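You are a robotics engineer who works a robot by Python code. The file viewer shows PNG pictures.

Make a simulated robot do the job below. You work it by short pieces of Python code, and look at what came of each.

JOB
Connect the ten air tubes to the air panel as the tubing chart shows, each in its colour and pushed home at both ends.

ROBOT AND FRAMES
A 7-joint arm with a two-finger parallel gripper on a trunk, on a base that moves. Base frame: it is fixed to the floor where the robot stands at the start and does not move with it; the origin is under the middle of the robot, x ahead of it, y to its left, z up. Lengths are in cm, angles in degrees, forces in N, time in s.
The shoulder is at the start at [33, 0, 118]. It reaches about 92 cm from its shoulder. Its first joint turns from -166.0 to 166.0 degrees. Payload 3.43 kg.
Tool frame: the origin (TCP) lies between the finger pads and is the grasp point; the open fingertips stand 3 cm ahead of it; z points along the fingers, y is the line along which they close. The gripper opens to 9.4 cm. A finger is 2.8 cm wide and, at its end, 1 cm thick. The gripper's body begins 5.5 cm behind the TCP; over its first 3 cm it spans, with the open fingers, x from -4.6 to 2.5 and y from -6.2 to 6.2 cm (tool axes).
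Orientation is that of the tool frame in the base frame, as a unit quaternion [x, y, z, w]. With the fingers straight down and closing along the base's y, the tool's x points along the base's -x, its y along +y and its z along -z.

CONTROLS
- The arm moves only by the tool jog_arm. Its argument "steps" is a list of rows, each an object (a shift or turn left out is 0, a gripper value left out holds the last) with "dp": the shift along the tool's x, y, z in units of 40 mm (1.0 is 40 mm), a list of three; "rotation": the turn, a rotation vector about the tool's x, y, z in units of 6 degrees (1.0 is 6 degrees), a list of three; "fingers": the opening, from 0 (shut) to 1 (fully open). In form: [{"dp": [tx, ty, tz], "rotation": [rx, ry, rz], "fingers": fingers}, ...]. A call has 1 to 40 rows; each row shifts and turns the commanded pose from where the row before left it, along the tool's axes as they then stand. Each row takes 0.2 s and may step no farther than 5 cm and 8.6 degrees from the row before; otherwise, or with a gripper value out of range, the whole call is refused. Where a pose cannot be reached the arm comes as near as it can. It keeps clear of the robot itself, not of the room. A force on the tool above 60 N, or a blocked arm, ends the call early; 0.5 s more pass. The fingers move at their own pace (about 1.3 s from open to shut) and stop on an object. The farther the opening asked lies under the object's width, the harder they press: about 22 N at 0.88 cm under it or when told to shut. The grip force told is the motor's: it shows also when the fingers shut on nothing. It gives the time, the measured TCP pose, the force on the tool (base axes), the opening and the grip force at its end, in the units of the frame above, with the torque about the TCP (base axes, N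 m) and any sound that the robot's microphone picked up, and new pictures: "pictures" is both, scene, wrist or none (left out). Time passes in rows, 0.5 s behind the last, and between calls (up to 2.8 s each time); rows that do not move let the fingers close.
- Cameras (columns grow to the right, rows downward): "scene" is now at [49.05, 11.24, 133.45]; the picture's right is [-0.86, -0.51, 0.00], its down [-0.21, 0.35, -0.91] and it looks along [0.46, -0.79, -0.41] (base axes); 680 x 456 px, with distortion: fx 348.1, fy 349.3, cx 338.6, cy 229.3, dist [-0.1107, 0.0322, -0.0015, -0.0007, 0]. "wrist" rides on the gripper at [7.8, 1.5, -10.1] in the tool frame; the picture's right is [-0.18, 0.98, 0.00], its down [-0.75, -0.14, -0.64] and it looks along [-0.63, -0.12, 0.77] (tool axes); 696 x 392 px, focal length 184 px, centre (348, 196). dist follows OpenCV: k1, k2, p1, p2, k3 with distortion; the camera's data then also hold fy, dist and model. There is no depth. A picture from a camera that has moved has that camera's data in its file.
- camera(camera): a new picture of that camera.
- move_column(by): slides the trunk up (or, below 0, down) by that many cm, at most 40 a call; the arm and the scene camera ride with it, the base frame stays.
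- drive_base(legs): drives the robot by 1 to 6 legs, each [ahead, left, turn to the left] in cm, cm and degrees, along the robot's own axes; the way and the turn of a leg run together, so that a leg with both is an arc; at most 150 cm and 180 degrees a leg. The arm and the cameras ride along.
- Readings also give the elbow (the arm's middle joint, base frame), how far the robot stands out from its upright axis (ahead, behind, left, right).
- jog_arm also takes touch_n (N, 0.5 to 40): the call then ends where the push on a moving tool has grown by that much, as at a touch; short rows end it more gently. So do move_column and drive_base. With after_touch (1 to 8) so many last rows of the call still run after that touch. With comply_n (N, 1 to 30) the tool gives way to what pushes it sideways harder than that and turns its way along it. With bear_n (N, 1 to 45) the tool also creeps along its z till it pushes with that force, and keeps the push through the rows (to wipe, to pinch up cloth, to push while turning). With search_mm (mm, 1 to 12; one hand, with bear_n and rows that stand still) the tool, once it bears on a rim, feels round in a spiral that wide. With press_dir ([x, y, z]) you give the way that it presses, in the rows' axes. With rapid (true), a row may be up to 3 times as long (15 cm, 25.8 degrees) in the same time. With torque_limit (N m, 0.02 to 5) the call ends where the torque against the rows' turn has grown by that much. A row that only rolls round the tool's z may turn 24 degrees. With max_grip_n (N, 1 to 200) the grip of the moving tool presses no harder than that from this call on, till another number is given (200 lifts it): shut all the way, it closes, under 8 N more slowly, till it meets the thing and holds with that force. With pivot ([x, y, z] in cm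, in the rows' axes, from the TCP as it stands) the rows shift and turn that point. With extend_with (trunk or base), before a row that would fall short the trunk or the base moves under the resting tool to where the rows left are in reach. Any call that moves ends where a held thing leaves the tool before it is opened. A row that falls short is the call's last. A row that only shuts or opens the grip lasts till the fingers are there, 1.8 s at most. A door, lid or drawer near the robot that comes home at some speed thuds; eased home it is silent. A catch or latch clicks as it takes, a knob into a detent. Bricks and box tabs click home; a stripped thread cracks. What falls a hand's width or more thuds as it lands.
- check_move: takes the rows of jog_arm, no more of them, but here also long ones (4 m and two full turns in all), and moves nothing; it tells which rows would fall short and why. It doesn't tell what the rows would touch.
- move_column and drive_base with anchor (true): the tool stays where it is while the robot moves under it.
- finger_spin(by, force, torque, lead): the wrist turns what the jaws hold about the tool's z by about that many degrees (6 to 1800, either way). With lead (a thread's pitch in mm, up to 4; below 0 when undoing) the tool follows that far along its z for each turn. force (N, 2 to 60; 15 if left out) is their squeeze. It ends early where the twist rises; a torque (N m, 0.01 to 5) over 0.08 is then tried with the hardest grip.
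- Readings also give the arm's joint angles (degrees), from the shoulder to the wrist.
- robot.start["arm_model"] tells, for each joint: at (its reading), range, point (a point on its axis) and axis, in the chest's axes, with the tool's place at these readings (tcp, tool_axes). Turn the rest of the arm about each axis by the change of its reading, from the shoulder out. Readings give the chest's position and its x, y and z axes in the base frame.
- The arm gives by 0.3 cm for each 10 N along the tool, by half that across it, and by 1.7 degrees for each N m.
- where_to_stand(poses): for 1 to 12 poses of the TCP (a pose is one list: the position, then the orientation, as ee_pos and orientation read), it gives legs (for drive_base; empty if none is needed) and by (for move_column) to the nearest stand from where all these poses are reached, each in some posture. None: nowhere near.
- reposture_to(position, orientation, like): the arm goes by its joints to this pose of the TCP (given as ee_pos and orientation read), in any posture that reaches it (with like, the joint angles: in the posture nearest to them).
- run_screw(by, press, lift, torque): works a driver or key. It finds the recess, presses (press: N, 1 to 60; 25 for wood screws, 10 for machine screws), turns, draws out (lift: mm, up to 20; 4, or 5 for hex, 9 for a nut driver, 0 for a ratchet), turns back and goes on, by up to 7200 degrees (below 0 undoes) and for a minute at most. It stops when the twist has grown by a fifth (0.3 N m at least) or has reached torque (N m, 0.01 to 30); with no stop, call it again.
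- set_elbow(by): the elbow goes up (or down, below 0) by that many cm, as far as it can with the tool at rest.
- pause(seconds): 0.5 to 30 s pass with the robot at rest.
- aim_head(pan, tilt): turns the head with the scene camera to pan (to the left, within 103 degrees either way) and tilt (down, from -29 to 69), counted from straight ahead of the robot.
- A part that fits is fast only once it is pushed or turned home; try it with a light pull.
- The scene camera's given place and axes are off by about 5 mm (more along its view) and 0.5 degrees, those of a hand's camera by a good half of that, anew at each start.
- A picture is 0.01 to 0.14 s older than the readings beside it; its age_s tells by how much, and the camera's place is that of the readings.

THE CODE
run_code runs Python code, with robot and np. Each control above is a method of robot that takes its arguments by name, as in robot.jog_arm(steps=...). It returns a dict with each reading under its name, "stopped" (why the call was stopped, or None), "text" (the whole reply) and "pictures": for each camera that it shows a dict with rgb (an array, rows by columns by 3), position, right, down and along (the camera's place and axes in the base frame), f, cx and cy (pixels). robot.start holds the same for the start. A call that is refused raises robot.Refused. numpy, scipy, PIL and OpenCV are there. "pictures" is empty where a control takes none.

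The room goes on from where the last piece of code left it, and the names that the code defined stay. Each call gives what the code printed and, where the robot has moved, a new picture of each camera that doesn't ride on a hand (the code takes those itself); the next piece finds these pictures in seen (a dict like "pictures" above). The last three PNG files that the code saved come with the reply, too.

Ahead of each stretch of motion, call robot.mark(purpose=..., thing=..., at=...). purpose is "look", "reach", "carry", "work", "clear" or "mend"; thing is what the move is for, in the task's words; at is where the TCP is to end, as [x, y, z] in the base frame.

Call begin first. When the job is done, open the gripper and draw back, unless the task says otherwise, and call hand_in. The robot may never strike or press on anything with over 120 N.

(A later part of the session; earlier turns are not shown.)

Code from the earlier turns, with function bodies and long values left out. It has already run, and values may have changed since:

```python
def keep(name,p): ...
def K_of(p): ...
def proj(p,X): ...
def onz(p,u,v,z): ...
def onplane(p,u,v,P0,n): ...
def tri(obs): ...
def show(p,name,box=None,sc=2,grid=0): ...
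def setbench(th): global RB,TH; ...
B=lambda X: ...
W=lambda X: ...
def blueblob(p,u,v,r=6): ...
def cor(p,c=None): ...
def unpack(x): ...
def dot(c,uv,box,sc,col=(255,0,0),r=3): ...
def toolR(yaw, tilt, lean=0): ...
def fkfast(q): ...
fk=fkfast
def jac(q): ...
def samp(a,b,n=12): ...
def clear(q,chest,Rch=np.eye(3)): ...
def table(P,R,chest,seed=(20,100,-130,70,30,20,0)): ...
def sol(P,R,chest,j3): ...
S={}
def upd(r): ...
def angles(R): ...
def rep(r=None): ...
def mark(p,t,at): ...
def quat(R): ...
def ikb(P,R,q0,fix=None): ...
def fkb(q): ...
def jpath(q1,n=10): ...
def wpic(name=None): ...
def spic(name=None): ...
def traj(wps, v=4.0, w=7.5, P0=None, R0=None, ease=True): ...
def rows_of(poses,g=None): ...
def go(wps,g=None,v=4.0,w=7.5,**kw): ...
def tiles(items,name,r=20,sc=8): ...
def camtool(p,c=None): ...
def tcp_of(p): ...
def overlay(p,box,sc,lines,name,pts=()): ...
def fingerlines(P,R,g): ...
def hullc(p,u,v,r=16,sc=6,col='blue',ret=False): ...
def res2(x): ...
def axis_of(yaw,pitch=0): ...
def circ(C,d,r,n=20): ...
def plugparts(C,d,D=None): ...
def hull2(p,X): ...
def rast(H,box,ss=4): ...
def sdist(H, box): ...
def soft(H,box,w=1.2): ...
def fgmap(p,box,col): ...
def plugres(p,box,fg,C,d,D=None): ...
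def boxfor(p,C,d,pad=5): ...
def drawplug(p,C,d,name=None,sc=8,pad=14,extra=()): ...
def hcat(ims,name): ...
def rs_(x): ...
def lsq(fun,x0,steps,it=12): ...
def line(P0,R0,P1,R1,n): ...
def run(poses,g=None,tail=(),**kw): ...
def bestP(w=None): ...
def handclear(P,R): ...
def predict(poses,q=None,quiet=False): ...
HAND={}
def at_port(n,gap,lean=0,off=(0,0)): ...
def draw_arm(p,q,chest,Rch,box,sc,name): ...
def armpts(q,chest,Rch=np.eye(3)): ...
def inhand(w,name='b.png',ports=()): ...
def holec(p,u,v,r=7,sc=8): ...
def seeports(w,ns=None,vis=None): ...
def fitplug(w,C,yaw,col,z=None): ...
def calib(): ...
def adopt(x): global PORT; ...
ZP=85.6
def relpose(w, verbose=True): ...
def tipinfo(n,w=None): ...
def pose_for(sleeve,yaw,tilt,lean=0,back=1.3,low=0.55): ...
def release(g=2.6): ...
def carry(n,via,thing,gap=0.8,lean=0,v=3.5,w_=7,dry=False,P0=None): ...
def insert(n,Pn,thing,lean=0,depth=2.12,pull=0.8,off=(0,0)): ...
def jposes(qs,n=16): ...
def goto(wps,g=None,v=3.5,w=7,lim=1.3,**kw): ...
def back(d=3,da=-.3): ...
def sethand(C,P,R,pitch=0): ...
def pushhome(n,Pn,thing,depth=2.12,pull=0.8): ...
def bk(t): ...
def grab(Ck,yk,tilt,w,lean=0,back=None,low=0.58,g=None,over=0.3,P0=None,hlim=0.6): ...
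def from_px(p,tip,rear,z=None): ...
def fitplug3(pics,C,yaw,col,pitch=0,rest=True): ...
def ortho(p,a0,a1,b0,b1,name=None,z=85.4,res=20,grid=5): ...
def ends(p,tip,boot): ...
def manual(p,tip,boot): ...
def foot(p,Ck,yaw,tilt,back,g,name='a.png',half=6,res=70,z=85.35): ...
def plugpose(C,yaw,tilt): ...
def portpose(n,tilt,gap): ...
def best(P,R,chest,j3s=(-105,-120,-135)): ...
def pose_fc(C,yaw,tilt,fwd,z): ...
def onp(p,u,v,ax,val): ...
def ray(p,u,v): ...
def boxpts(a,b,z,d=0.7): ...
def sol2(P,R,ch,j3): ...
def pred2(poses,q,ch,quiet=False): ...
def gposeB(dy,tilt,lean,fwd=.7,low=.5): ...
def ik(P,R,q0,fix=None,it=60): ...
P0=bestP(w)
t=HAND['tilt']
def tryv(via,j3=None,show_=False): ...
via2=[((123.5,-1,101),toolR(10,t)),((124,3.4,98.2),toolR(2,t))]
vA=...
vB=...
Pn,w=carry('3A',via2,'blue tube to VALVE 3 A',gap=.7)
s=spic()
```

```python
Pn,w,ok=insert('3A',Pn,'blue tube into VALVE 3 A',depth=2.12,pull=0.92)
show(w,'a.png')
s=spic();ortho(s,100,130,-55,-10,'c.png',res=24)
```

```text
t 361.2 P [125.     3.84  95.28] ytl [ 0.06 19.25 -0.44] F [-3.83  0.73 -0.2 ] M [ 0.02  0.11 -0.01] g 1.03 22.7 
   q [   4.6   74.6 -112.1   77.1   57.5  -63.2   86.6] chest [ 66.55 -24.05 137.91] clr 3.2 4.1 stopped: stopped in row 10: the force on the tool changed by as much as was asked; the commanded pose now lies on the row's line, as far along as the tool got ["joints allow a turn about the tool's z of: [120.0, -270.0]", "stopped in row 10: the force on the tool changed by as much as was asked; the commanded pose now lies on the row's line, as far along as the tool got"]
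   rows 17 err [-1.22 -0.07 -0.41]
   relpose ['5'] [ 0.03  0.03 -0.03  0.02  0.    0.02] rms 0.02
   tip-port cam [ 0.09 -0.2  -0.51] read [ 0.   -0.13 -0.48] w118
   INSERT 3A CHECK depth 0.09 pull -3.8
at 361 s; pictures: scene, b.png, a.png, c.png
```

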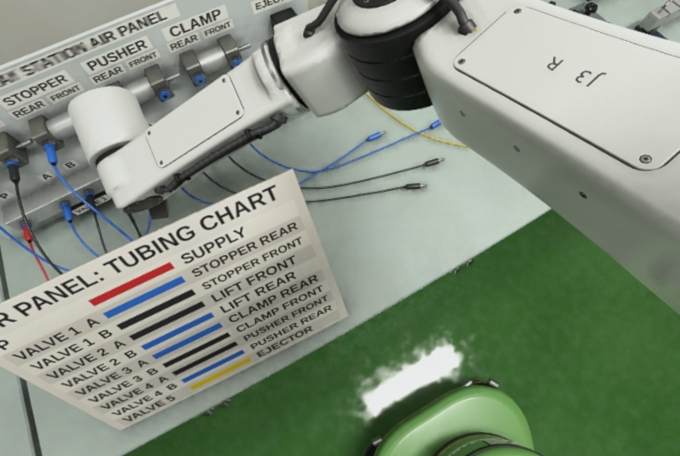

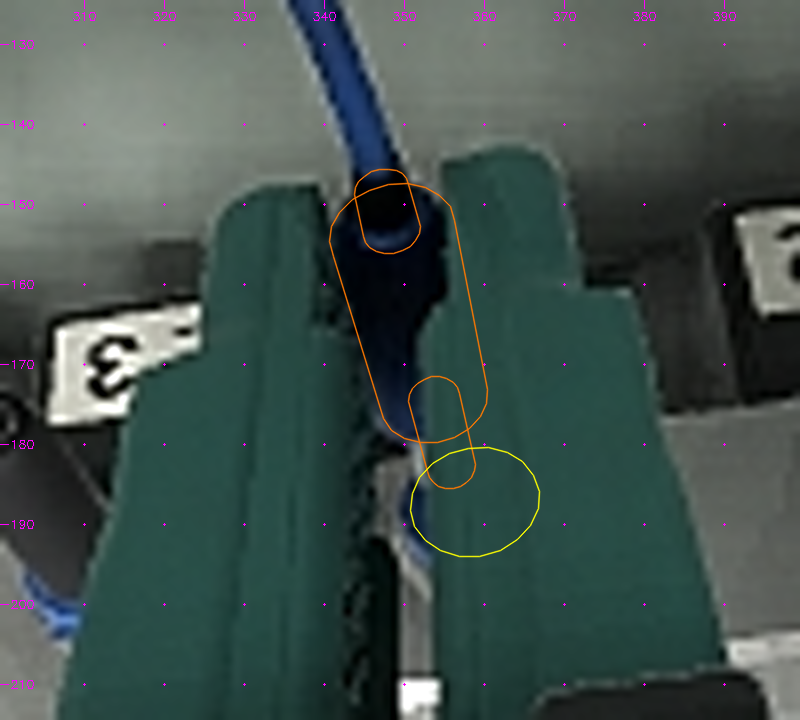

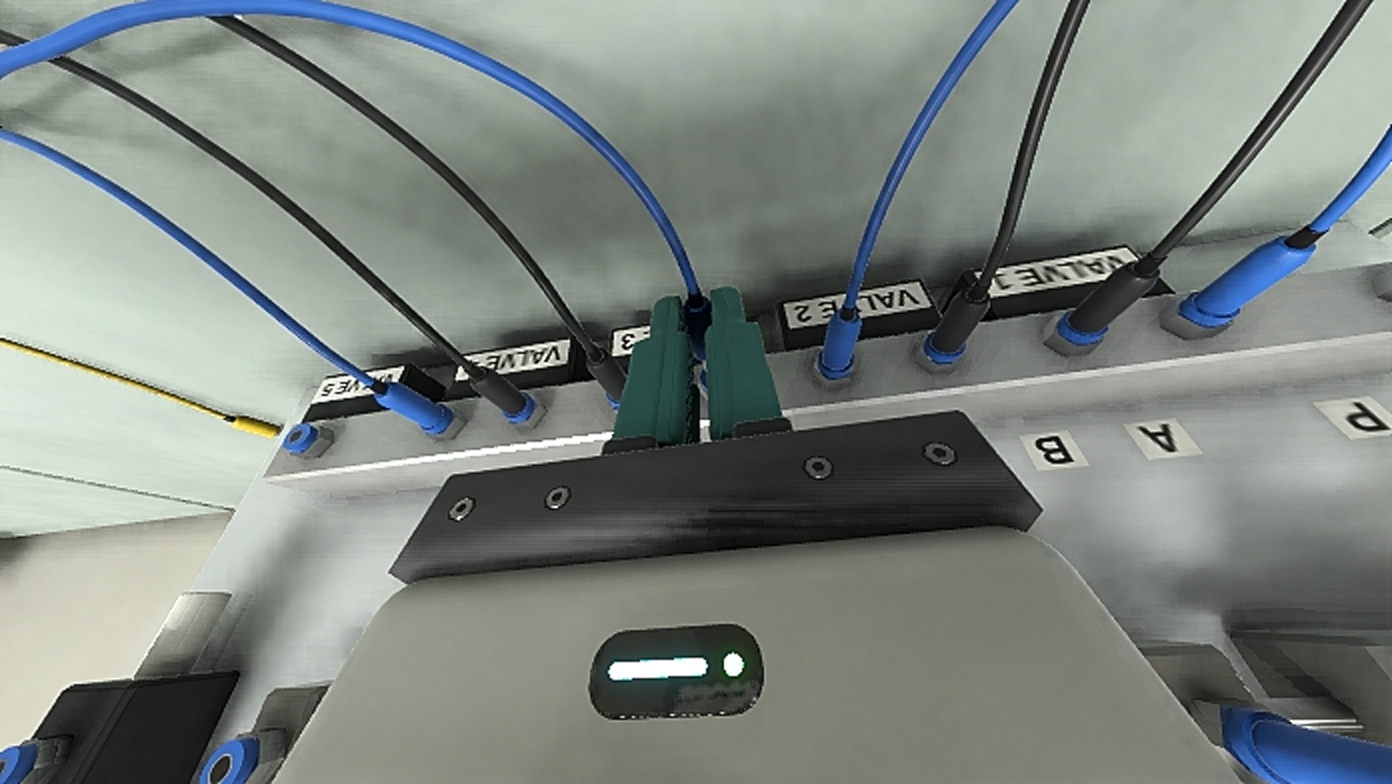

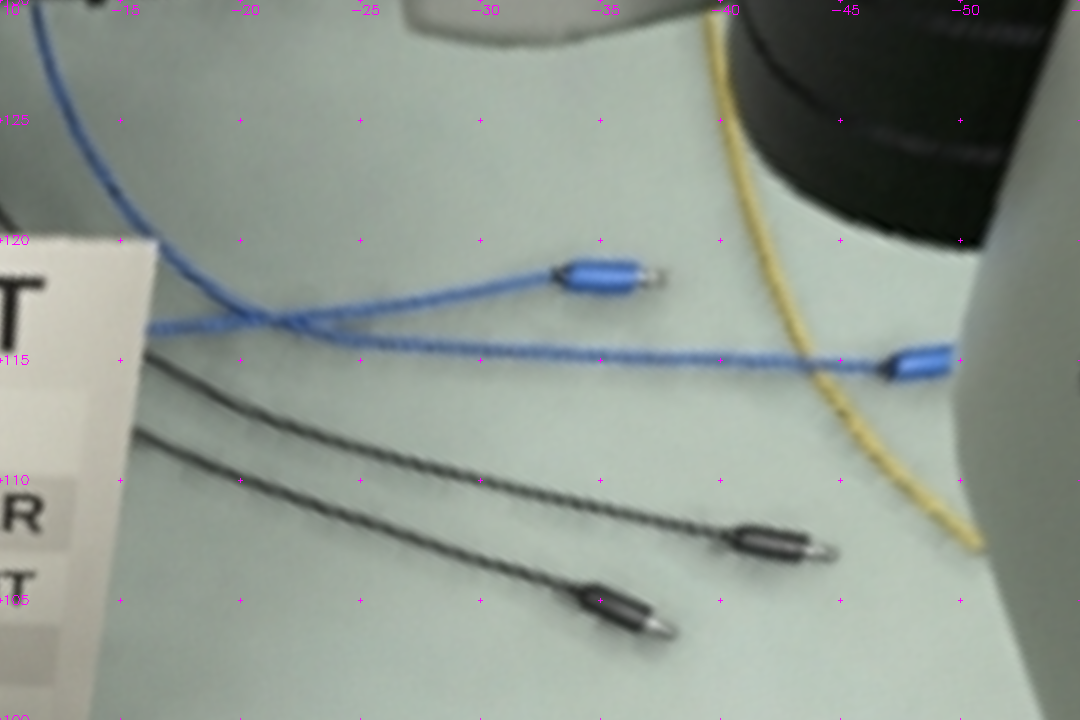

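```python
mark('mend','blue tube at VALVE 3 A',at_port('3A',.4)[0])
Pa,Ra=at_port('3A',.4);Pc=(Pn+bestP(w))/2
r=run(line(Pc,S['R'],Pc-[.45,0,0],S['R'],1)+line(Pc-[.45,0,0],S['R'],Pa,Ra,2)[1:]+[(Pa,Ra)])
Pn,w=tipinfo('3A');inhand(w,'b.png',['3A'])
```

```text
t 362.6 P [124.68   3.91  95.69] ytl [-0.06 20.7   0.43] F [-0.06  0.29 -0.6 ] M [-0.03  0.    0.01] g 1.03 22.4 
   q [   5.9   74.5 -112.3   79.7   54.9  -63.4   88.9] chest [ 66.53 -24.05 137.91] clr 2.6 4.8 stopped: None ["joints allow a turn about the tool's z of: [120.0, -270.0]"]
   rows 4 err [ 0.06 -0.01  0.  ]
   relpose ['CLAMP_F', '5'] [-0.06 -0.01 -0.1   0.01  0.06 -0.03] rms 0.07
   tip-port cam [-0.32 -0.13  0.02] read [-0.32 -0.06  0.03] w120
at 363 s; pictures: scene, b.png
```

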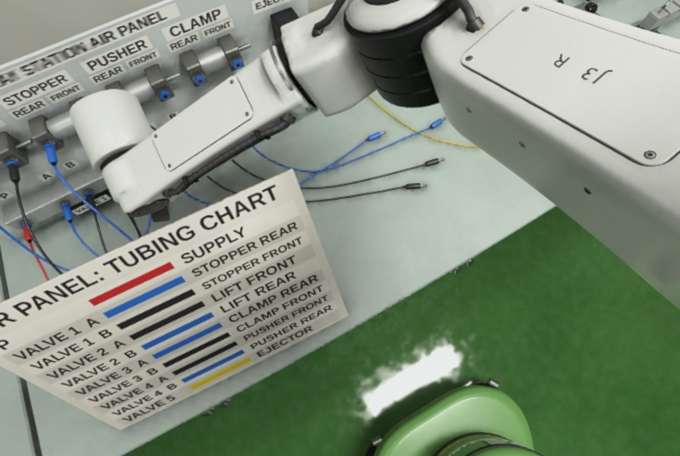

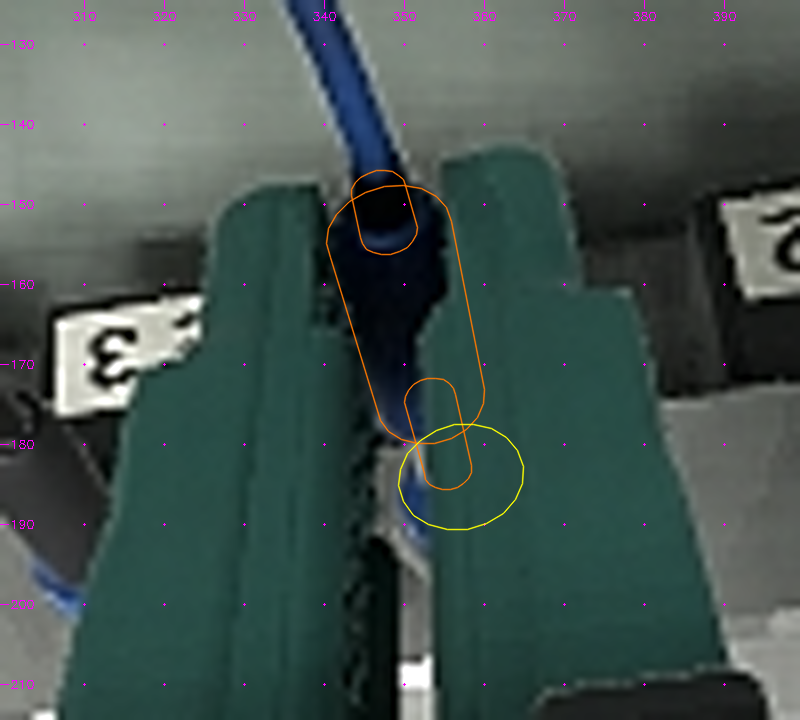

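```python
Pn=(Pn+bestP(w))/2
Pn,w,ok=insert('3A',Pn,'blue tube into VALVE 3 A',depth=2.12,pull=0.92)
show(w,'a.png')
```

```text
t 366.4 P [126.57   4.07  95.6 ] ytl [ 0.   20.49  0.05] F [ 6.75  1.93 -2.5 ] M [ 0.08 -0.02  0.08] g 1.03 21.7 
   q [   3.8   74.7 -112.    74.6   57.3  -61.8   85.6] chest [ 66.61 -24.02 138.24] clr 4.2 3.0 stopped: None ["joints allow a turn about the tool's z of: [120.0, -270.0]", 'heard: snap']
   rows 17 err [ 0.35  0.15 -0.09]
   relpose ['5'] [ 0.   -0.01  0.02 -0.01 -0.   -0.  ] rms 0.01
   tip-port cam [ 1.51 -0.06 -0.07] read [ 1.5   0.05 -0.  ] w121
   INSERT 3A ok depth 1.51 pull 6.7
at 366 s; pictures: scene, b.png, a.png
```

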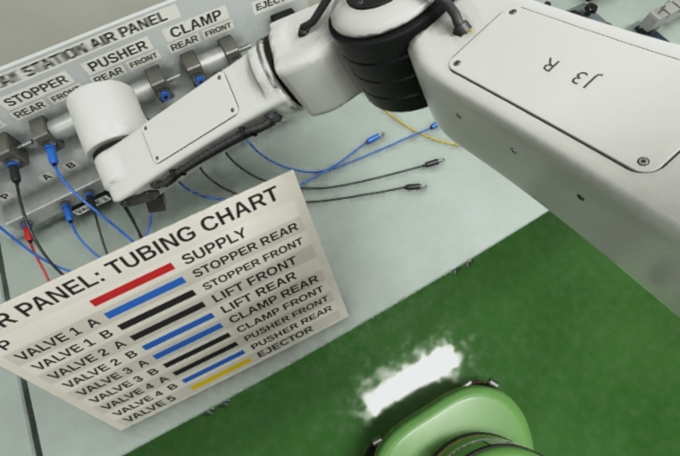

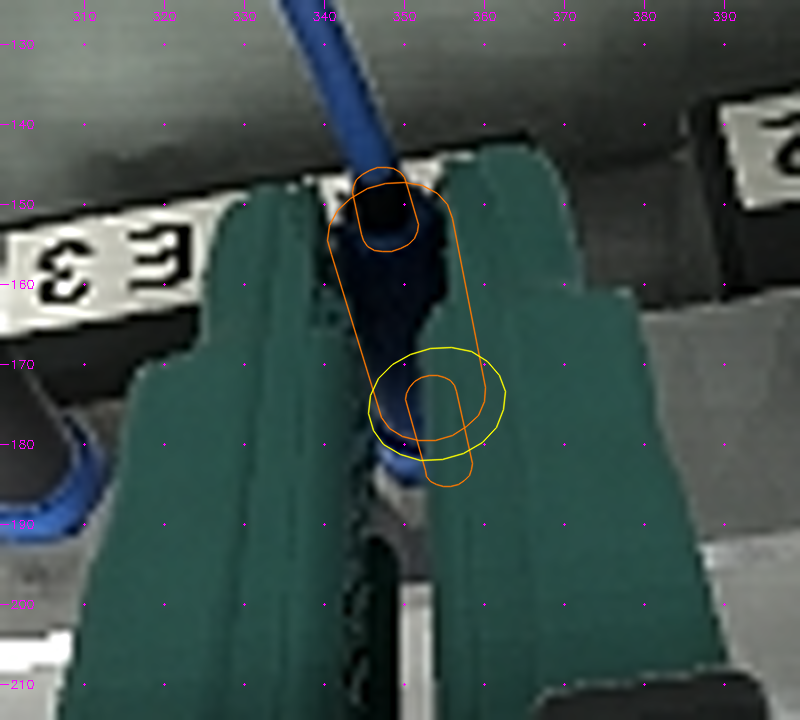

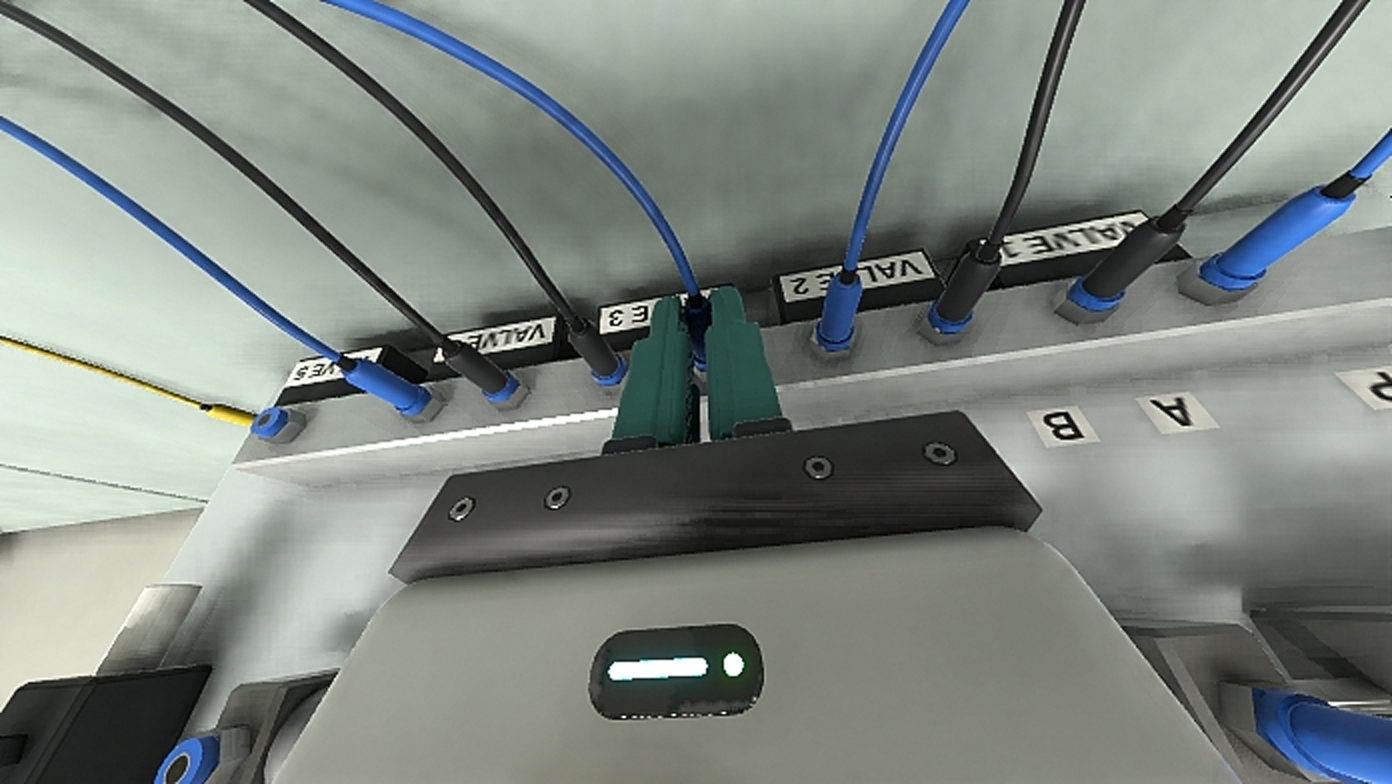

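```python
Ck=np.array([118.5,-35.2,ZP]);yk=-90
Pg,Rg=pose_for(Ck,yk,4,0,bk(4)+.1,.58)
mark('clear','blue tube at VALVE 3 A',back()[0]);release(2.6)
wps=[back(2.6,-.2),((123.5,-4,103),toolR(-10,15)),((121.5,-18,103),toolR(-42,8)),((119,-31,97.5),toolR(-78,5)),(Pg+[0,0,3.4],Rg)]
mark('reach','blue tube of VALVE 3 A, free plug',Pg)
goto(wps,v=3.6)
w=wpic();show(w,'a.png')
Ck,yk,e=fitplug(w,Ck,yk,'blue');print(Ck,yk,e)
drawplug(cor(w),Ck,axis_of(yk),'b.png',pad=25)
```

```text
released g 2.6 F [0.08 0.12 0.6 ] []
  pred n 17 ok True q_end [  52.   69. -111.   92.   64.  -74.  138.] arm [4.19 4.08] [0 0] hand [ 5.15  1.4  11.83] [ 3  0 16] 
     qmin [   5.   69. -111.   79.   57.  -80.   87.] qmax [  52.   81. -106.  103.   69.  -64.  138.] maxstep [4. 3. 2. 6. 2. 4. 4.]
t 372.1 P [117.91 -34.62  91.88] ytl [-90.07   4.19  -0.3 ] F [0.23 0.36 0.3 ] M [ 0.01 -0.02 -0.03] g 2.6 0.1 
   q [  52.6   68.8 -110.3   93.3   63.8  -75.7  138.2] chest [ 66.63 -24.06 138.16] clr 14.4 10.0 stopped: None ["joints allow a turn about the tool's z of: [70.0, -320.0]"]
   rows 17 err [-0.59  0.04  0.37] 0.36 deg
[118.31 -34.37  85.6 ] -86.42834411821887 0.2162866174707233
at 372 s; pictures: scene, a.png, b.png
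```

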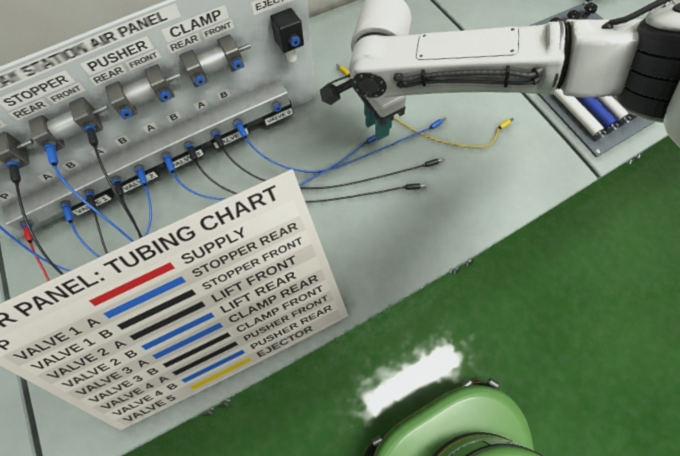

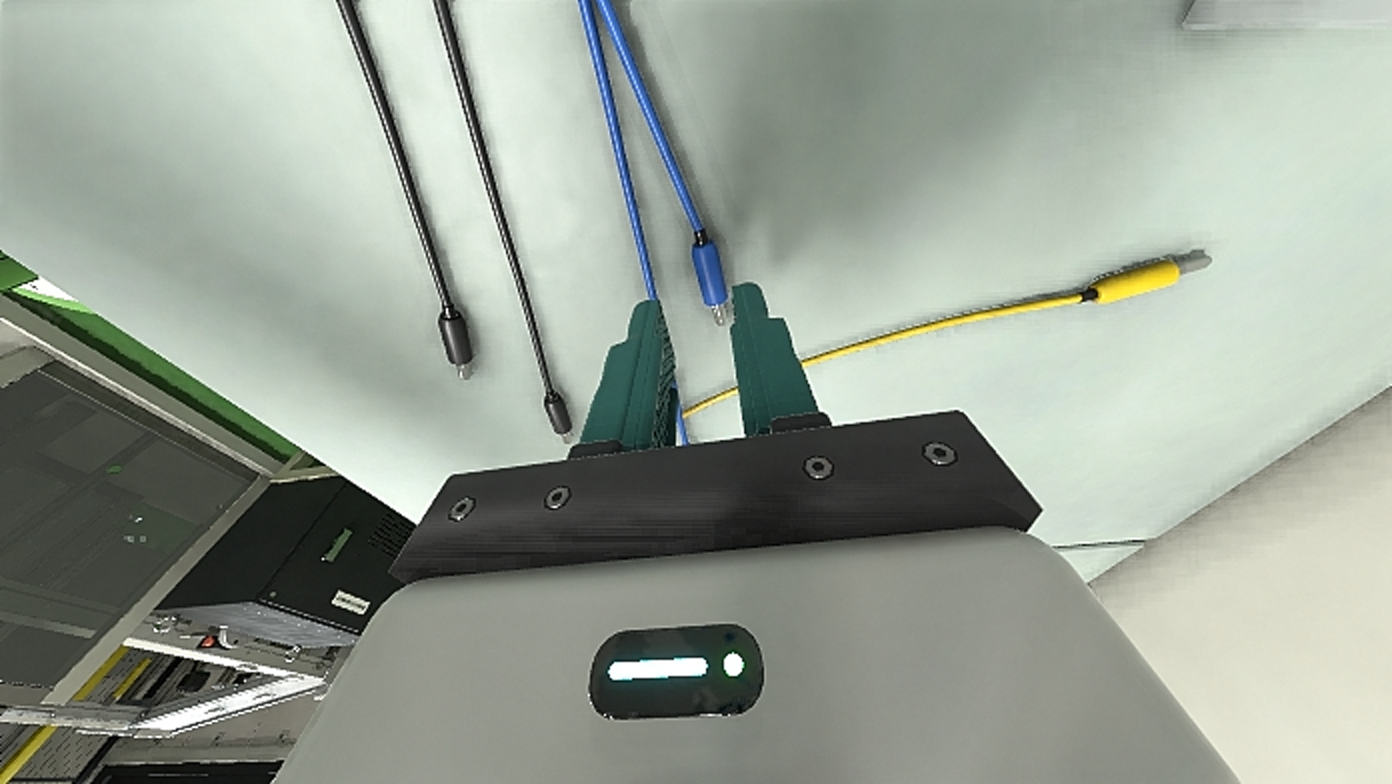

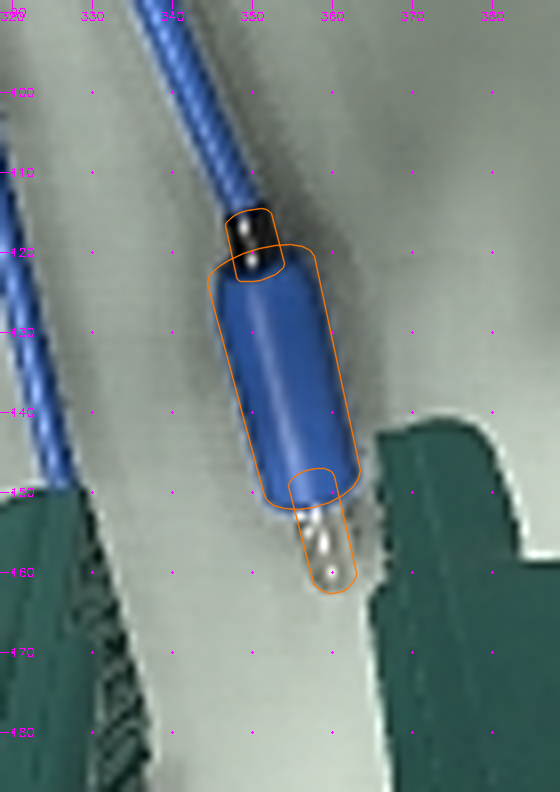

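```python
w2=wpic();print(tcp_of(w),tcp_of(w2),S['P'],w['age_s'] if 'age_s' in w else '')
print(fitplug(w2,Ck,yk,'blue'))
```

```text
[117.83 -34.63  91.9 ] [117.83 -34.63  91.9 ] [117.91 -34.62  91.88] 0.036
(array([118.31, -34.37,  85.6 ]), np.float64(-86.18511223166558), 0.21183651055340533)
at 372 s; pictures: none, as the robot has not moved
```

```python
w,P0=grab(Ck,yk,4,w2,back=bk(4)+.15)
t=HAND['tilt']
via=[(P0+[0,.8,5],S['R']),((119,-27,101),toolR(-66,t)),((120,-17,108),toolR(-36,t)),((122.3,-9,109),toolR(-7,t))]
o=carry('CLAMP_R',via,'',dry=True)
```

```text
pred n 13 ok True q_end [  50.   66. -113.   87.   62.  -71.  134.] arm [13.93  9.06] [ 4 11] hand [19.35  7.92  8.13] [ 0  0 12] 
     qmin [  50.   66. -113.   87.   62.  -75.  134.] qmax [  52.   68. -111.   93.   63.  -71.  138.] maxstep [0. 0. 0. 1. 0. 1. 1.]
t 375.6 P [118.45 -33.83  88.08] ytl [-86.55   3.98   0.05] F [-1.08  0.28  0.7 ] M [0.   0.03 0.01] g 1.02 21.8 
   q [  49.8   65.8 -112.2   87.    62.   -71.3  133.9] chest [ 66.51 -24.15 138.35] clr 14.4 9.1 stopped: None ['mean force: [-0.39, 0.12, 1.11]', "joints allow a turn about the tool's z of: [70.0, -310.0]", 'a touch in row 11; it went on from row 14']
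   grasp P [118.49 -33.98  88.16] aim [118.28 -33.79  88.11]
   hand [-0.2   0.    2.58] tilt 4.0
  pred n 15 ok True q_end [ 21.  84. -99.  89.  81. -79.  69.] arm [12.09  6.96] [ 4 14] hand [ 8.8   4.93 10.46] [9 4 0] 
     qmin [  21.   67. -111.   89.   63.  -83.   69.] qmax [ 51.  85. -99. 106.  81. -73. 136.] maxstep [3. 3. 2. 5. 2. 3. 9.]
  pred n 1 ok True q_end [ 18.  84. -99.  82.  82. -79.  65.] arm [18.    4.89] [0 0] hand [13.1   2.68 28.9 ] [0 0 0] 
     qmin [ 18.  84. -99.  82.  82. -79.  65.] qmax [ 18.  84. -99.  82.  82. -79.  65.] maxstep
at 376 s; pictures: scene, b.png
```

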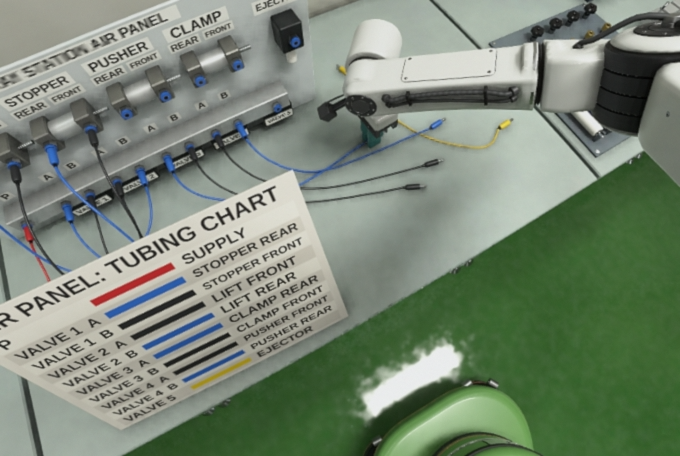

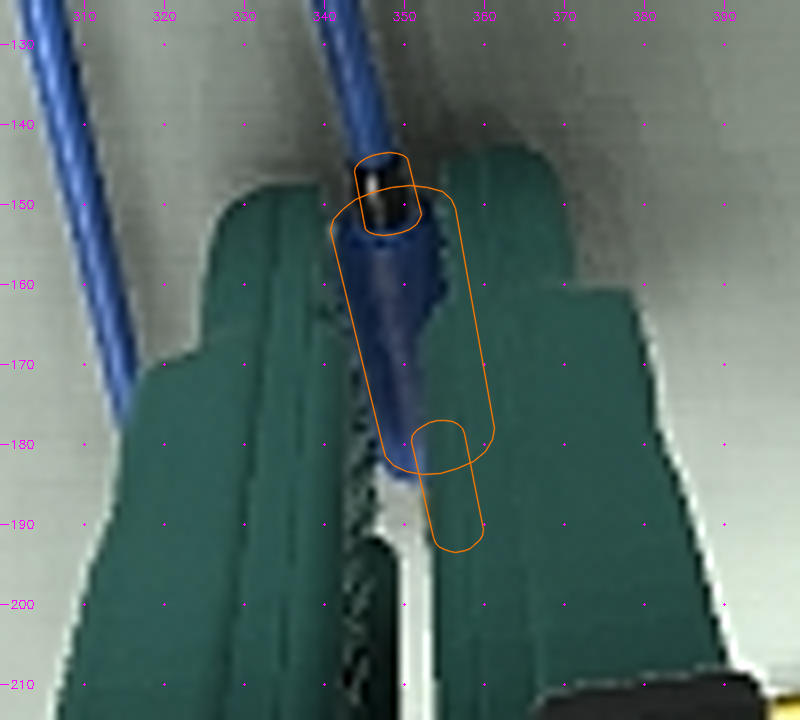

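```python
Pn,w=carry('CLAMP_R',via,'blue tube of VALVE 3 A to CLAMP REAR')
```

```text
pred n 15 ok True q_end [ 21.  84. -99.  89.  81. -79.  69.] arm [12.09  6.96] [ 4 14] hand [ 8.8   4.93 10.46] [9 4 0] 
     qmin [  21.   67. -111.   89.   63.  -83.   69.] qmax [ 51.  85. -99. 106.  81. -73. 136.] maxstep [3. 3. 2. 5. 2. 3. 9.]
  pred n 1 ok True q_end [ 18.  84. -99.  82.  82. -79.  65.] arm [18.    4.89] [0 0] hand [13.1   2.68 28.9 ] [0 0 0] 
     qmin [ 18.  84. -99.  82.  82. -79.  65.] qmax [ 18.  84. -99.  82.  82. -79.  65.] maxstep 
t 379.1 P [125.16  -7.85 108.68] ytl [0.17 4.14 0.08] F [ 0.2   0.04 -0.1 ] M [ 0.   -0.01 -0.04] g 1.02 21.9 
   q [ 21.1  83.3 -98.3  88.8  79.6 -80.   68.6] chest [ 66.62 -24.01 138.72] clr 17.1 6.8 stopped: None ["joints allow a turn about the tool's z of: [120.0, -240.0]"]
   rows 15 err [ 0.11 -0.06  0.1 ] 0.25 deg
   relpose ['PUSH_R', 'PUSH_F', 'CLAMP_F', 'EJECT', '3A'] [0.05 0.06 0.02 0.12 0.11 0.03] rms 0.57
   tip-port cam [-0.64 -0.05  0.04] read [-0.66 -0.03  0.06] w125
at 379 s; pictures: scene, a.png, b.png
```

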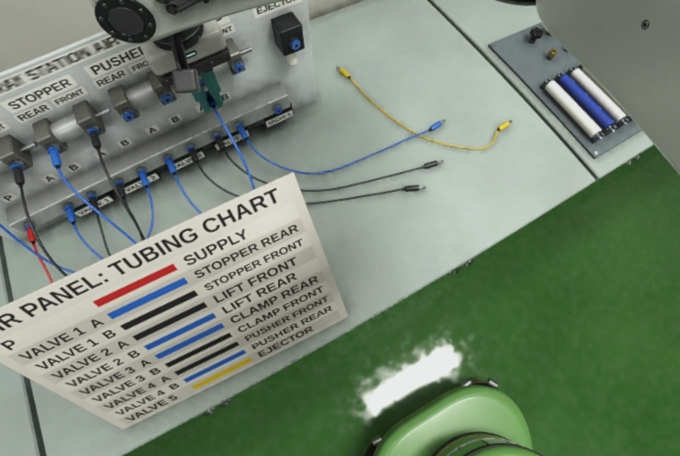

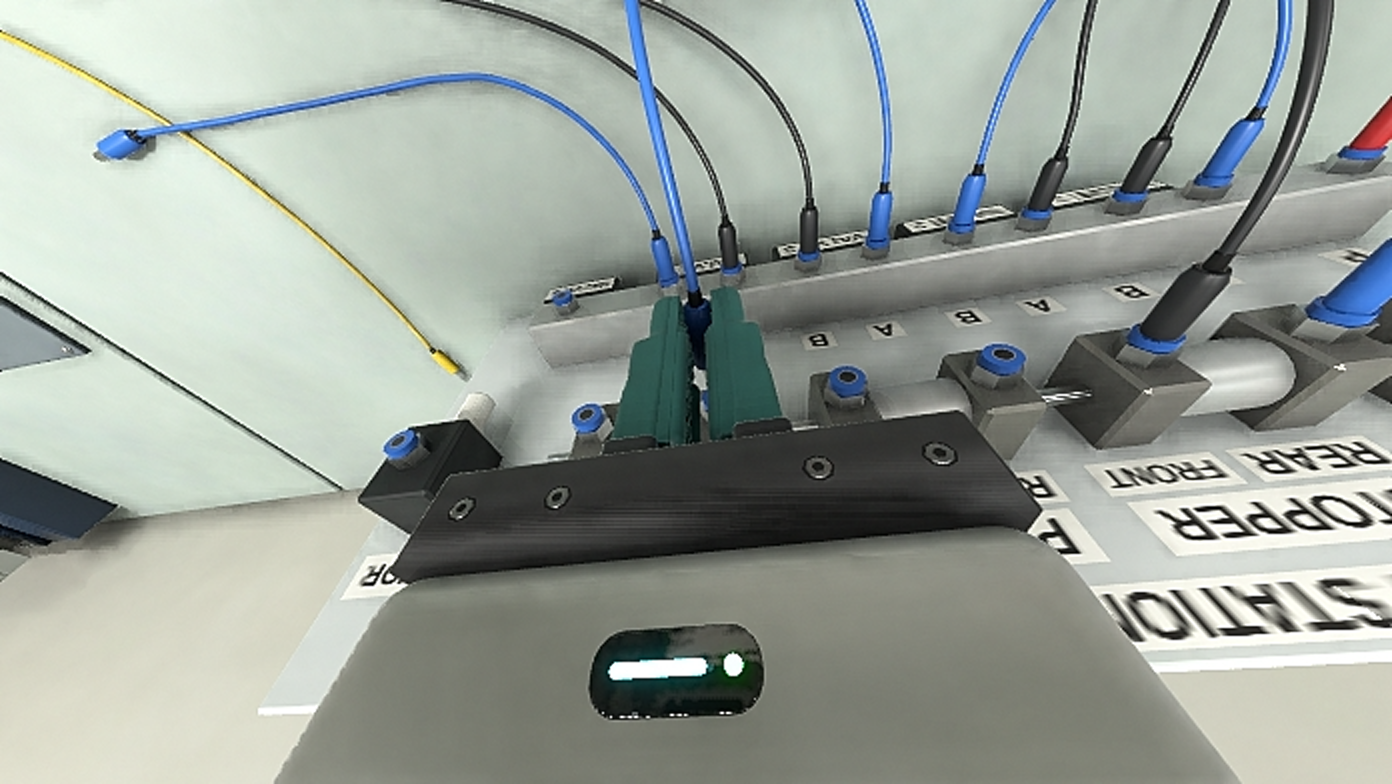

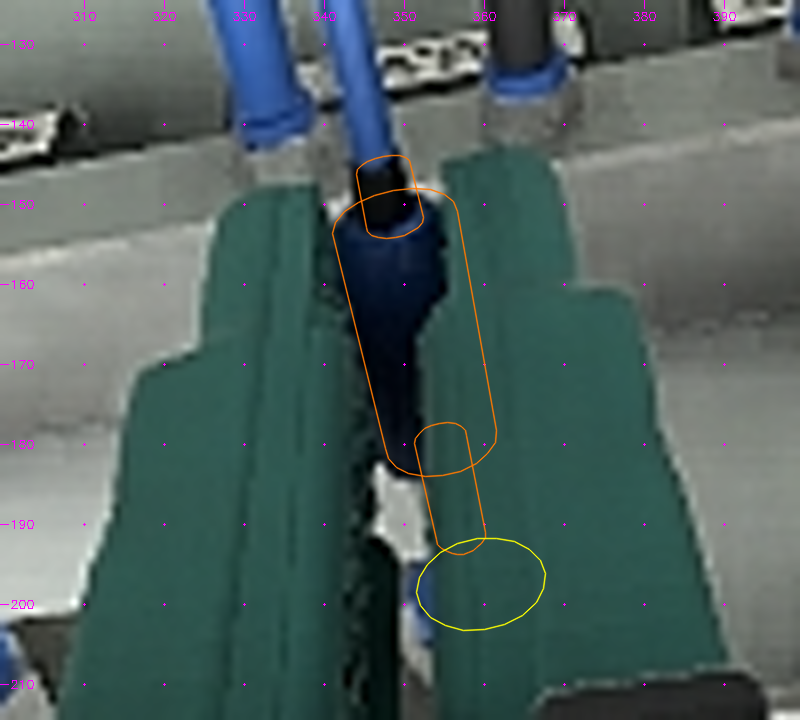

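```python
_seeports=seeports
USED={'P','1A','1B','2A','2B','3A','3B','4A','4B','SUPPLY','LIFT_R','LIFT_F','STOP_R','STOP_F'}
def seeports(w,*a,**k): return [x for x in _seeports(w,*a,**k) if x[0] not in USED]
Pn,w=tipinfo('CLAMP_R',w);Pn=(Pn+bestP(w))/2
Pn,w,ok=insert('CLAMP_R',Pn,'blue tube into CLAMP REAR',depth=2.1,pull=0.92)
USED.add('CLAMP_R')
show(w,'a.png')
```

```text
relpose ['PUSH_R', 'PUSH_F', 'CLAMP_F', 'EJECT'] [ 0.04  0.08 -0.01  0.06 -0.01 -0.02] rms 0.07
   tip-port cam [-0.65 -0.03  0.01] read [-0.66 -0.03  0.06] w125
t 383.1 P [127.38  -7.72 108.5 ] ytl [-0.05  4.48  0.12] F [ 8.58  1.5  -4.4 ] M [ 0.08 -0.1   0.07] g 1.02 21.7 
   q [ 18.9  82.7 -97.3  83.   79.6 -79.9  65.2] chest [ 66.76 -24.12 138.66] clr 17.6 4.8 stopped: None ["joints allow a turn about the tool's z of: [110.0, -230.0]", 'heard: snap']
   rows 17 err [ 0.35  0.07 -0.08]
   relpose ['PUSH_R', 'PUSH_F', 'CLAMP_F', 'EJECT'] [ 0.01  0.1   0.04  0.02 -0.01  0.06] rms 0.03
   tip-port cam [ 1.5   0.04 -0.04] read [ 1.55 -0.01 -0.09] w126
   INSERT CLAMP_R ok depth 1.50 pull 8.6
at 383 s; pictures: scene, b.png, a.png
```

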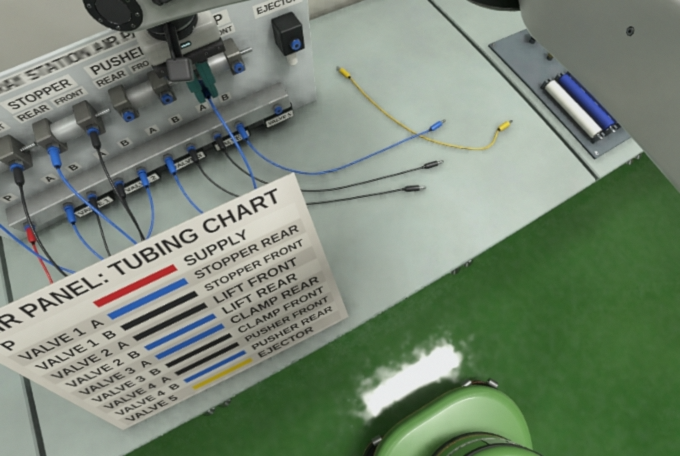

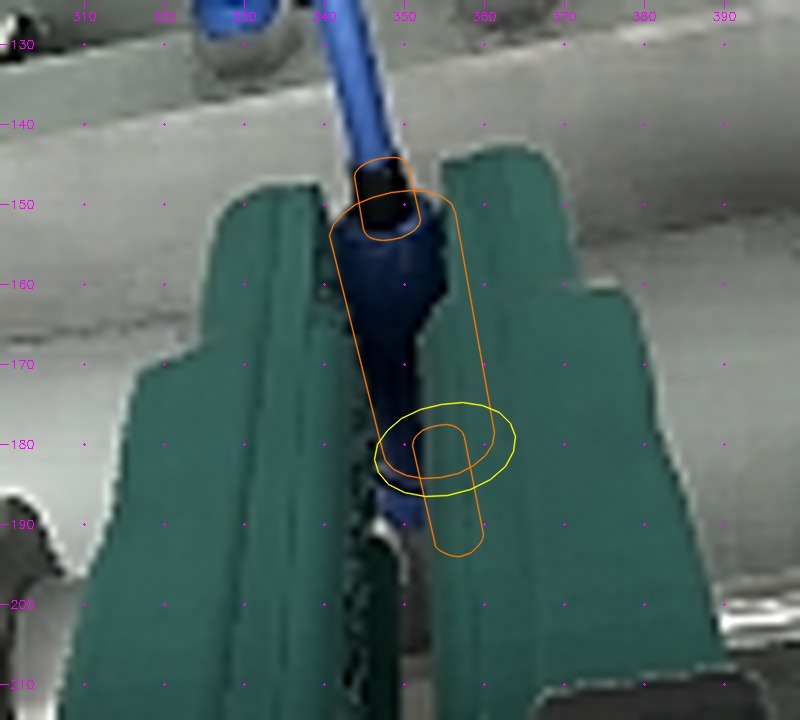

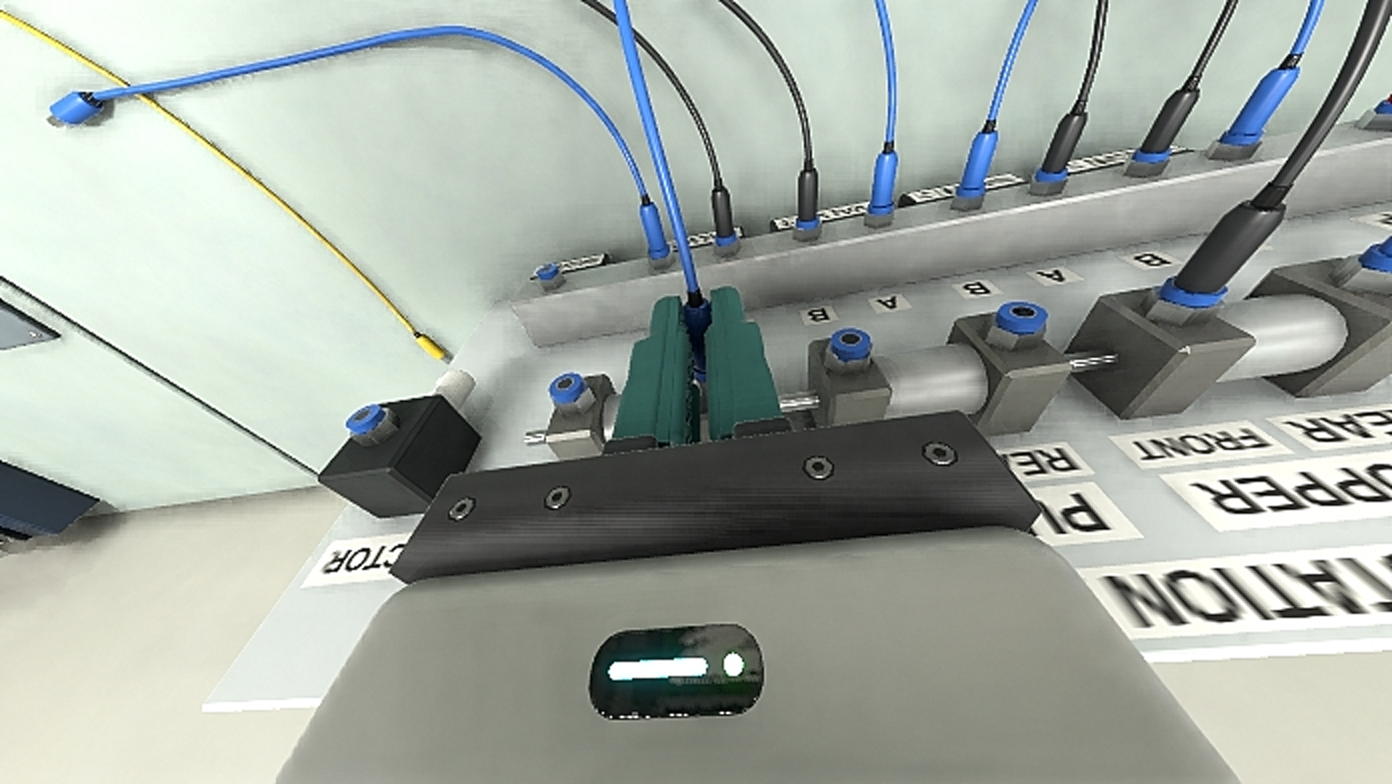

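```python
s=spic();Ck,yk,e=fitplug(s,(115,-48.8,ZP),-83,'blue');print(Ck,yk,e)
Pg,Rg=pose_for(Ck,yk,4,0,bk(4)+.15,.58)
mark('clear','blue tube at CLAMP REAR',back()[0]);release(2.6)
wps=[back(3,-.4),((123.5,-17,111),toolR(-18,4)),((119,-33,105),toolR(-50,4)),((115.6,-45.5,97),toolR(yk+6,4)),(Pg+[0,0,3.4],Rg)]
mark('reach','blue tube of VALVE 4 B, free plug',Pg)
goto(wps,v=3.8)
w=wpic();show(w,'a.png')
Ck,yk,e=fitplug(w,Ck,yk,'blue');print(Ck,yk,e)
drawplug(cor(w),Ck,axis_of(yk),'b.png',pad=25)
```

```text
[114.81 -48.47  85.6 ] -85.26568991803948 0.10054778583297419
   released g 2.63 F [-0.55 -0.32  0.2 ] []
  pred n 16 ok True q_end [  66.   68. -110.   89.   63.  -73.  117.] arm [17.64  6.31] [6 0] hand [11.74  3.19 11.83] [ 6  0 15] 
     qmin [  19.   68. -110.   84.   63.  -84.   65.] qmax [ 66.  85. -96. 105.  81. -73. 117.] maxstep [5. 3. 2. 5. 2. 3. 6.]
t 388.8 P [114.53 -47.88  91.6 ] ytl [-85.     3.8    0.31] F [0.08 0.12 0.3 ] M [ 0.02 -0.01  0.  ] g 2.63 0.0 
   q [  67.3   68.3 -109.8   91.7   62.9  -73.9  117.5] chest [ 66.62 -24.17 138.01] clr 25.2 21.2 stopped: None ["joints allow a turn about the tool's z of: [90.0, -300.0]"]
   rows 16 err [-0.23  0.01  0.09] 0.46 deg
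[115.01 -48.53  85.6 ] -84.07203351447879 0.2375110373331026
at 389 s; pictures: scene, a.png, b.png
```

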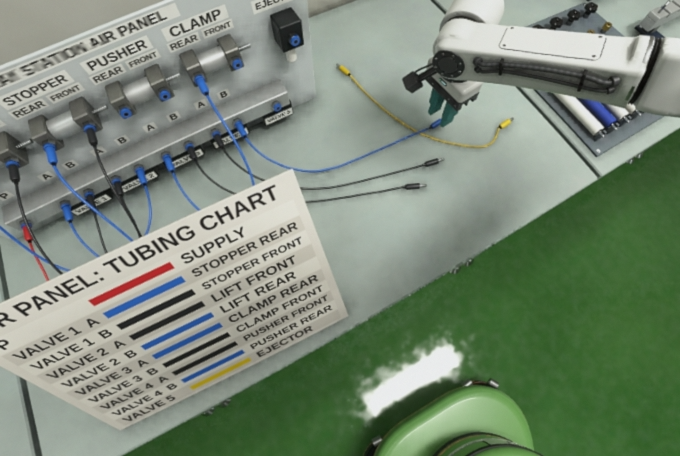

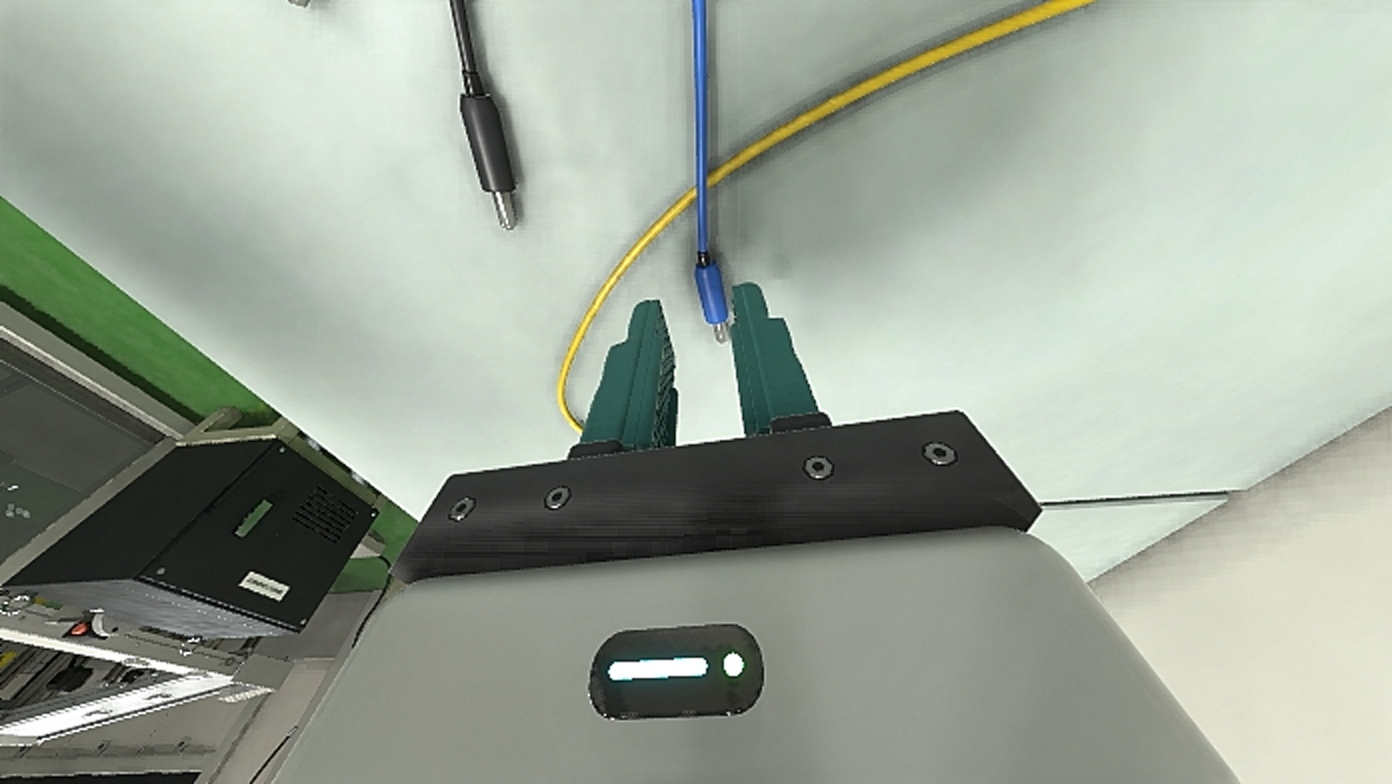

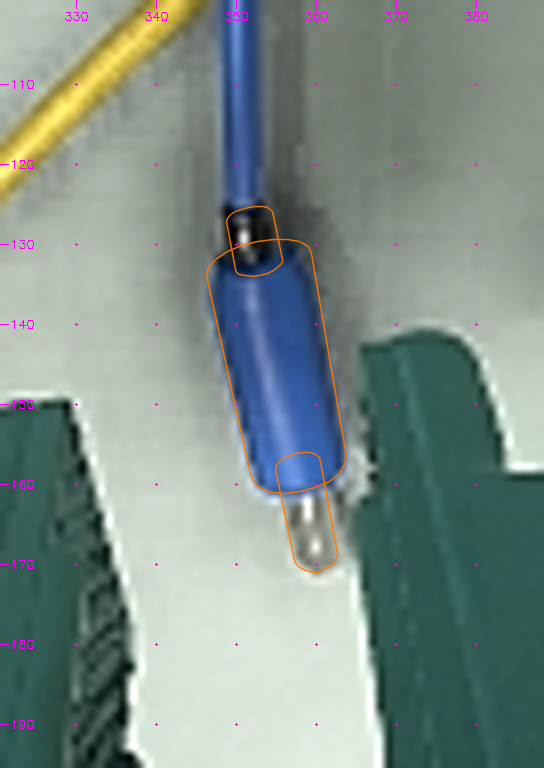

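```python
w,P0=grab(Ck,yk,4,w,back=bk(4)+.15)
t=HAND['tilt']
via=[(P0+[0,1,5],S['R']),((117,-36,105),toolR(-66,t)),((119.5,-21,113.5),toolR(-42,t)),((120.5,-7,115.5),toolR(-20,t)),((121.3,2.6,112.8),toolR(-6,t)),((123,4.4,109.3),toolR(-1,t))]
o=carry('PUSH_R',via,'',dry=True)
```

```text
pred n 12 ok True q_end [  65.   65. -111.   85.   61.  -70.  115.] arm [25.2 20.2] [ 0 11] hand [26.7  16.31  8.13] [ 0  1 11] 
     qmin [  65.   65. -111.   85.   61.  -73.  115.] qmax [  67.   68. -110.   91.   63.  -70.  117.] maxstep [0. 0. 0. 1. 0. 1. 0.]
t 392.6 P [115.1  -47.82  88.21] ytl [-84.68   3.98  -0.02] F [-0.13  1.61  3.8 ] M [ 0.16 -0.03 -0.01] g 1.0 22.6 
   q [  64.6   65.8 -111.4   85.7   61.8  -70.4  115.7] chest [ 66.61 -24.16 138.  ] clr 25.3 20.1 stopped: None ['mean force: [0.16, 0.06, 1.17]', "joints allow a turn about the tool's z of: [90.0, -290.0]", 'a touch in row 12; it went on from row 13']
   grasp P [115.03 -47.87  88.21] aim [114.95 -47.95  88.11]
   hand [-0.47  0.    2.65] tilt 4.0
  pred n 21 ok True q_end [  4.  82. -95.  76.  80. -82.  72.] arm [14.68  7.22] [20 20] hand [10.01  5.25 10.59] [19 20  0] 
     qmin [   4.   67. -110.   76.   63.  -90.   72.] qmax [ 66.  87. -91. 111.  83. -73. 119.] maxstep [5. 3. 2. 7. 2. 3. 7.]
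  pred n 1 ok True q_end [  1.  83. -94.  68.  81. -82.  67.] arm [13.83  5.14] [0 0] hand [12.54  2.95 28.96] [0 0 0] 
     qmin [  1.  83. -94.  68.  81. -82.  67.] qmax [  1.  83. -94.  68.  81. -82.  67.] maxstep
at 393 s; pictures: scene, b.png
```

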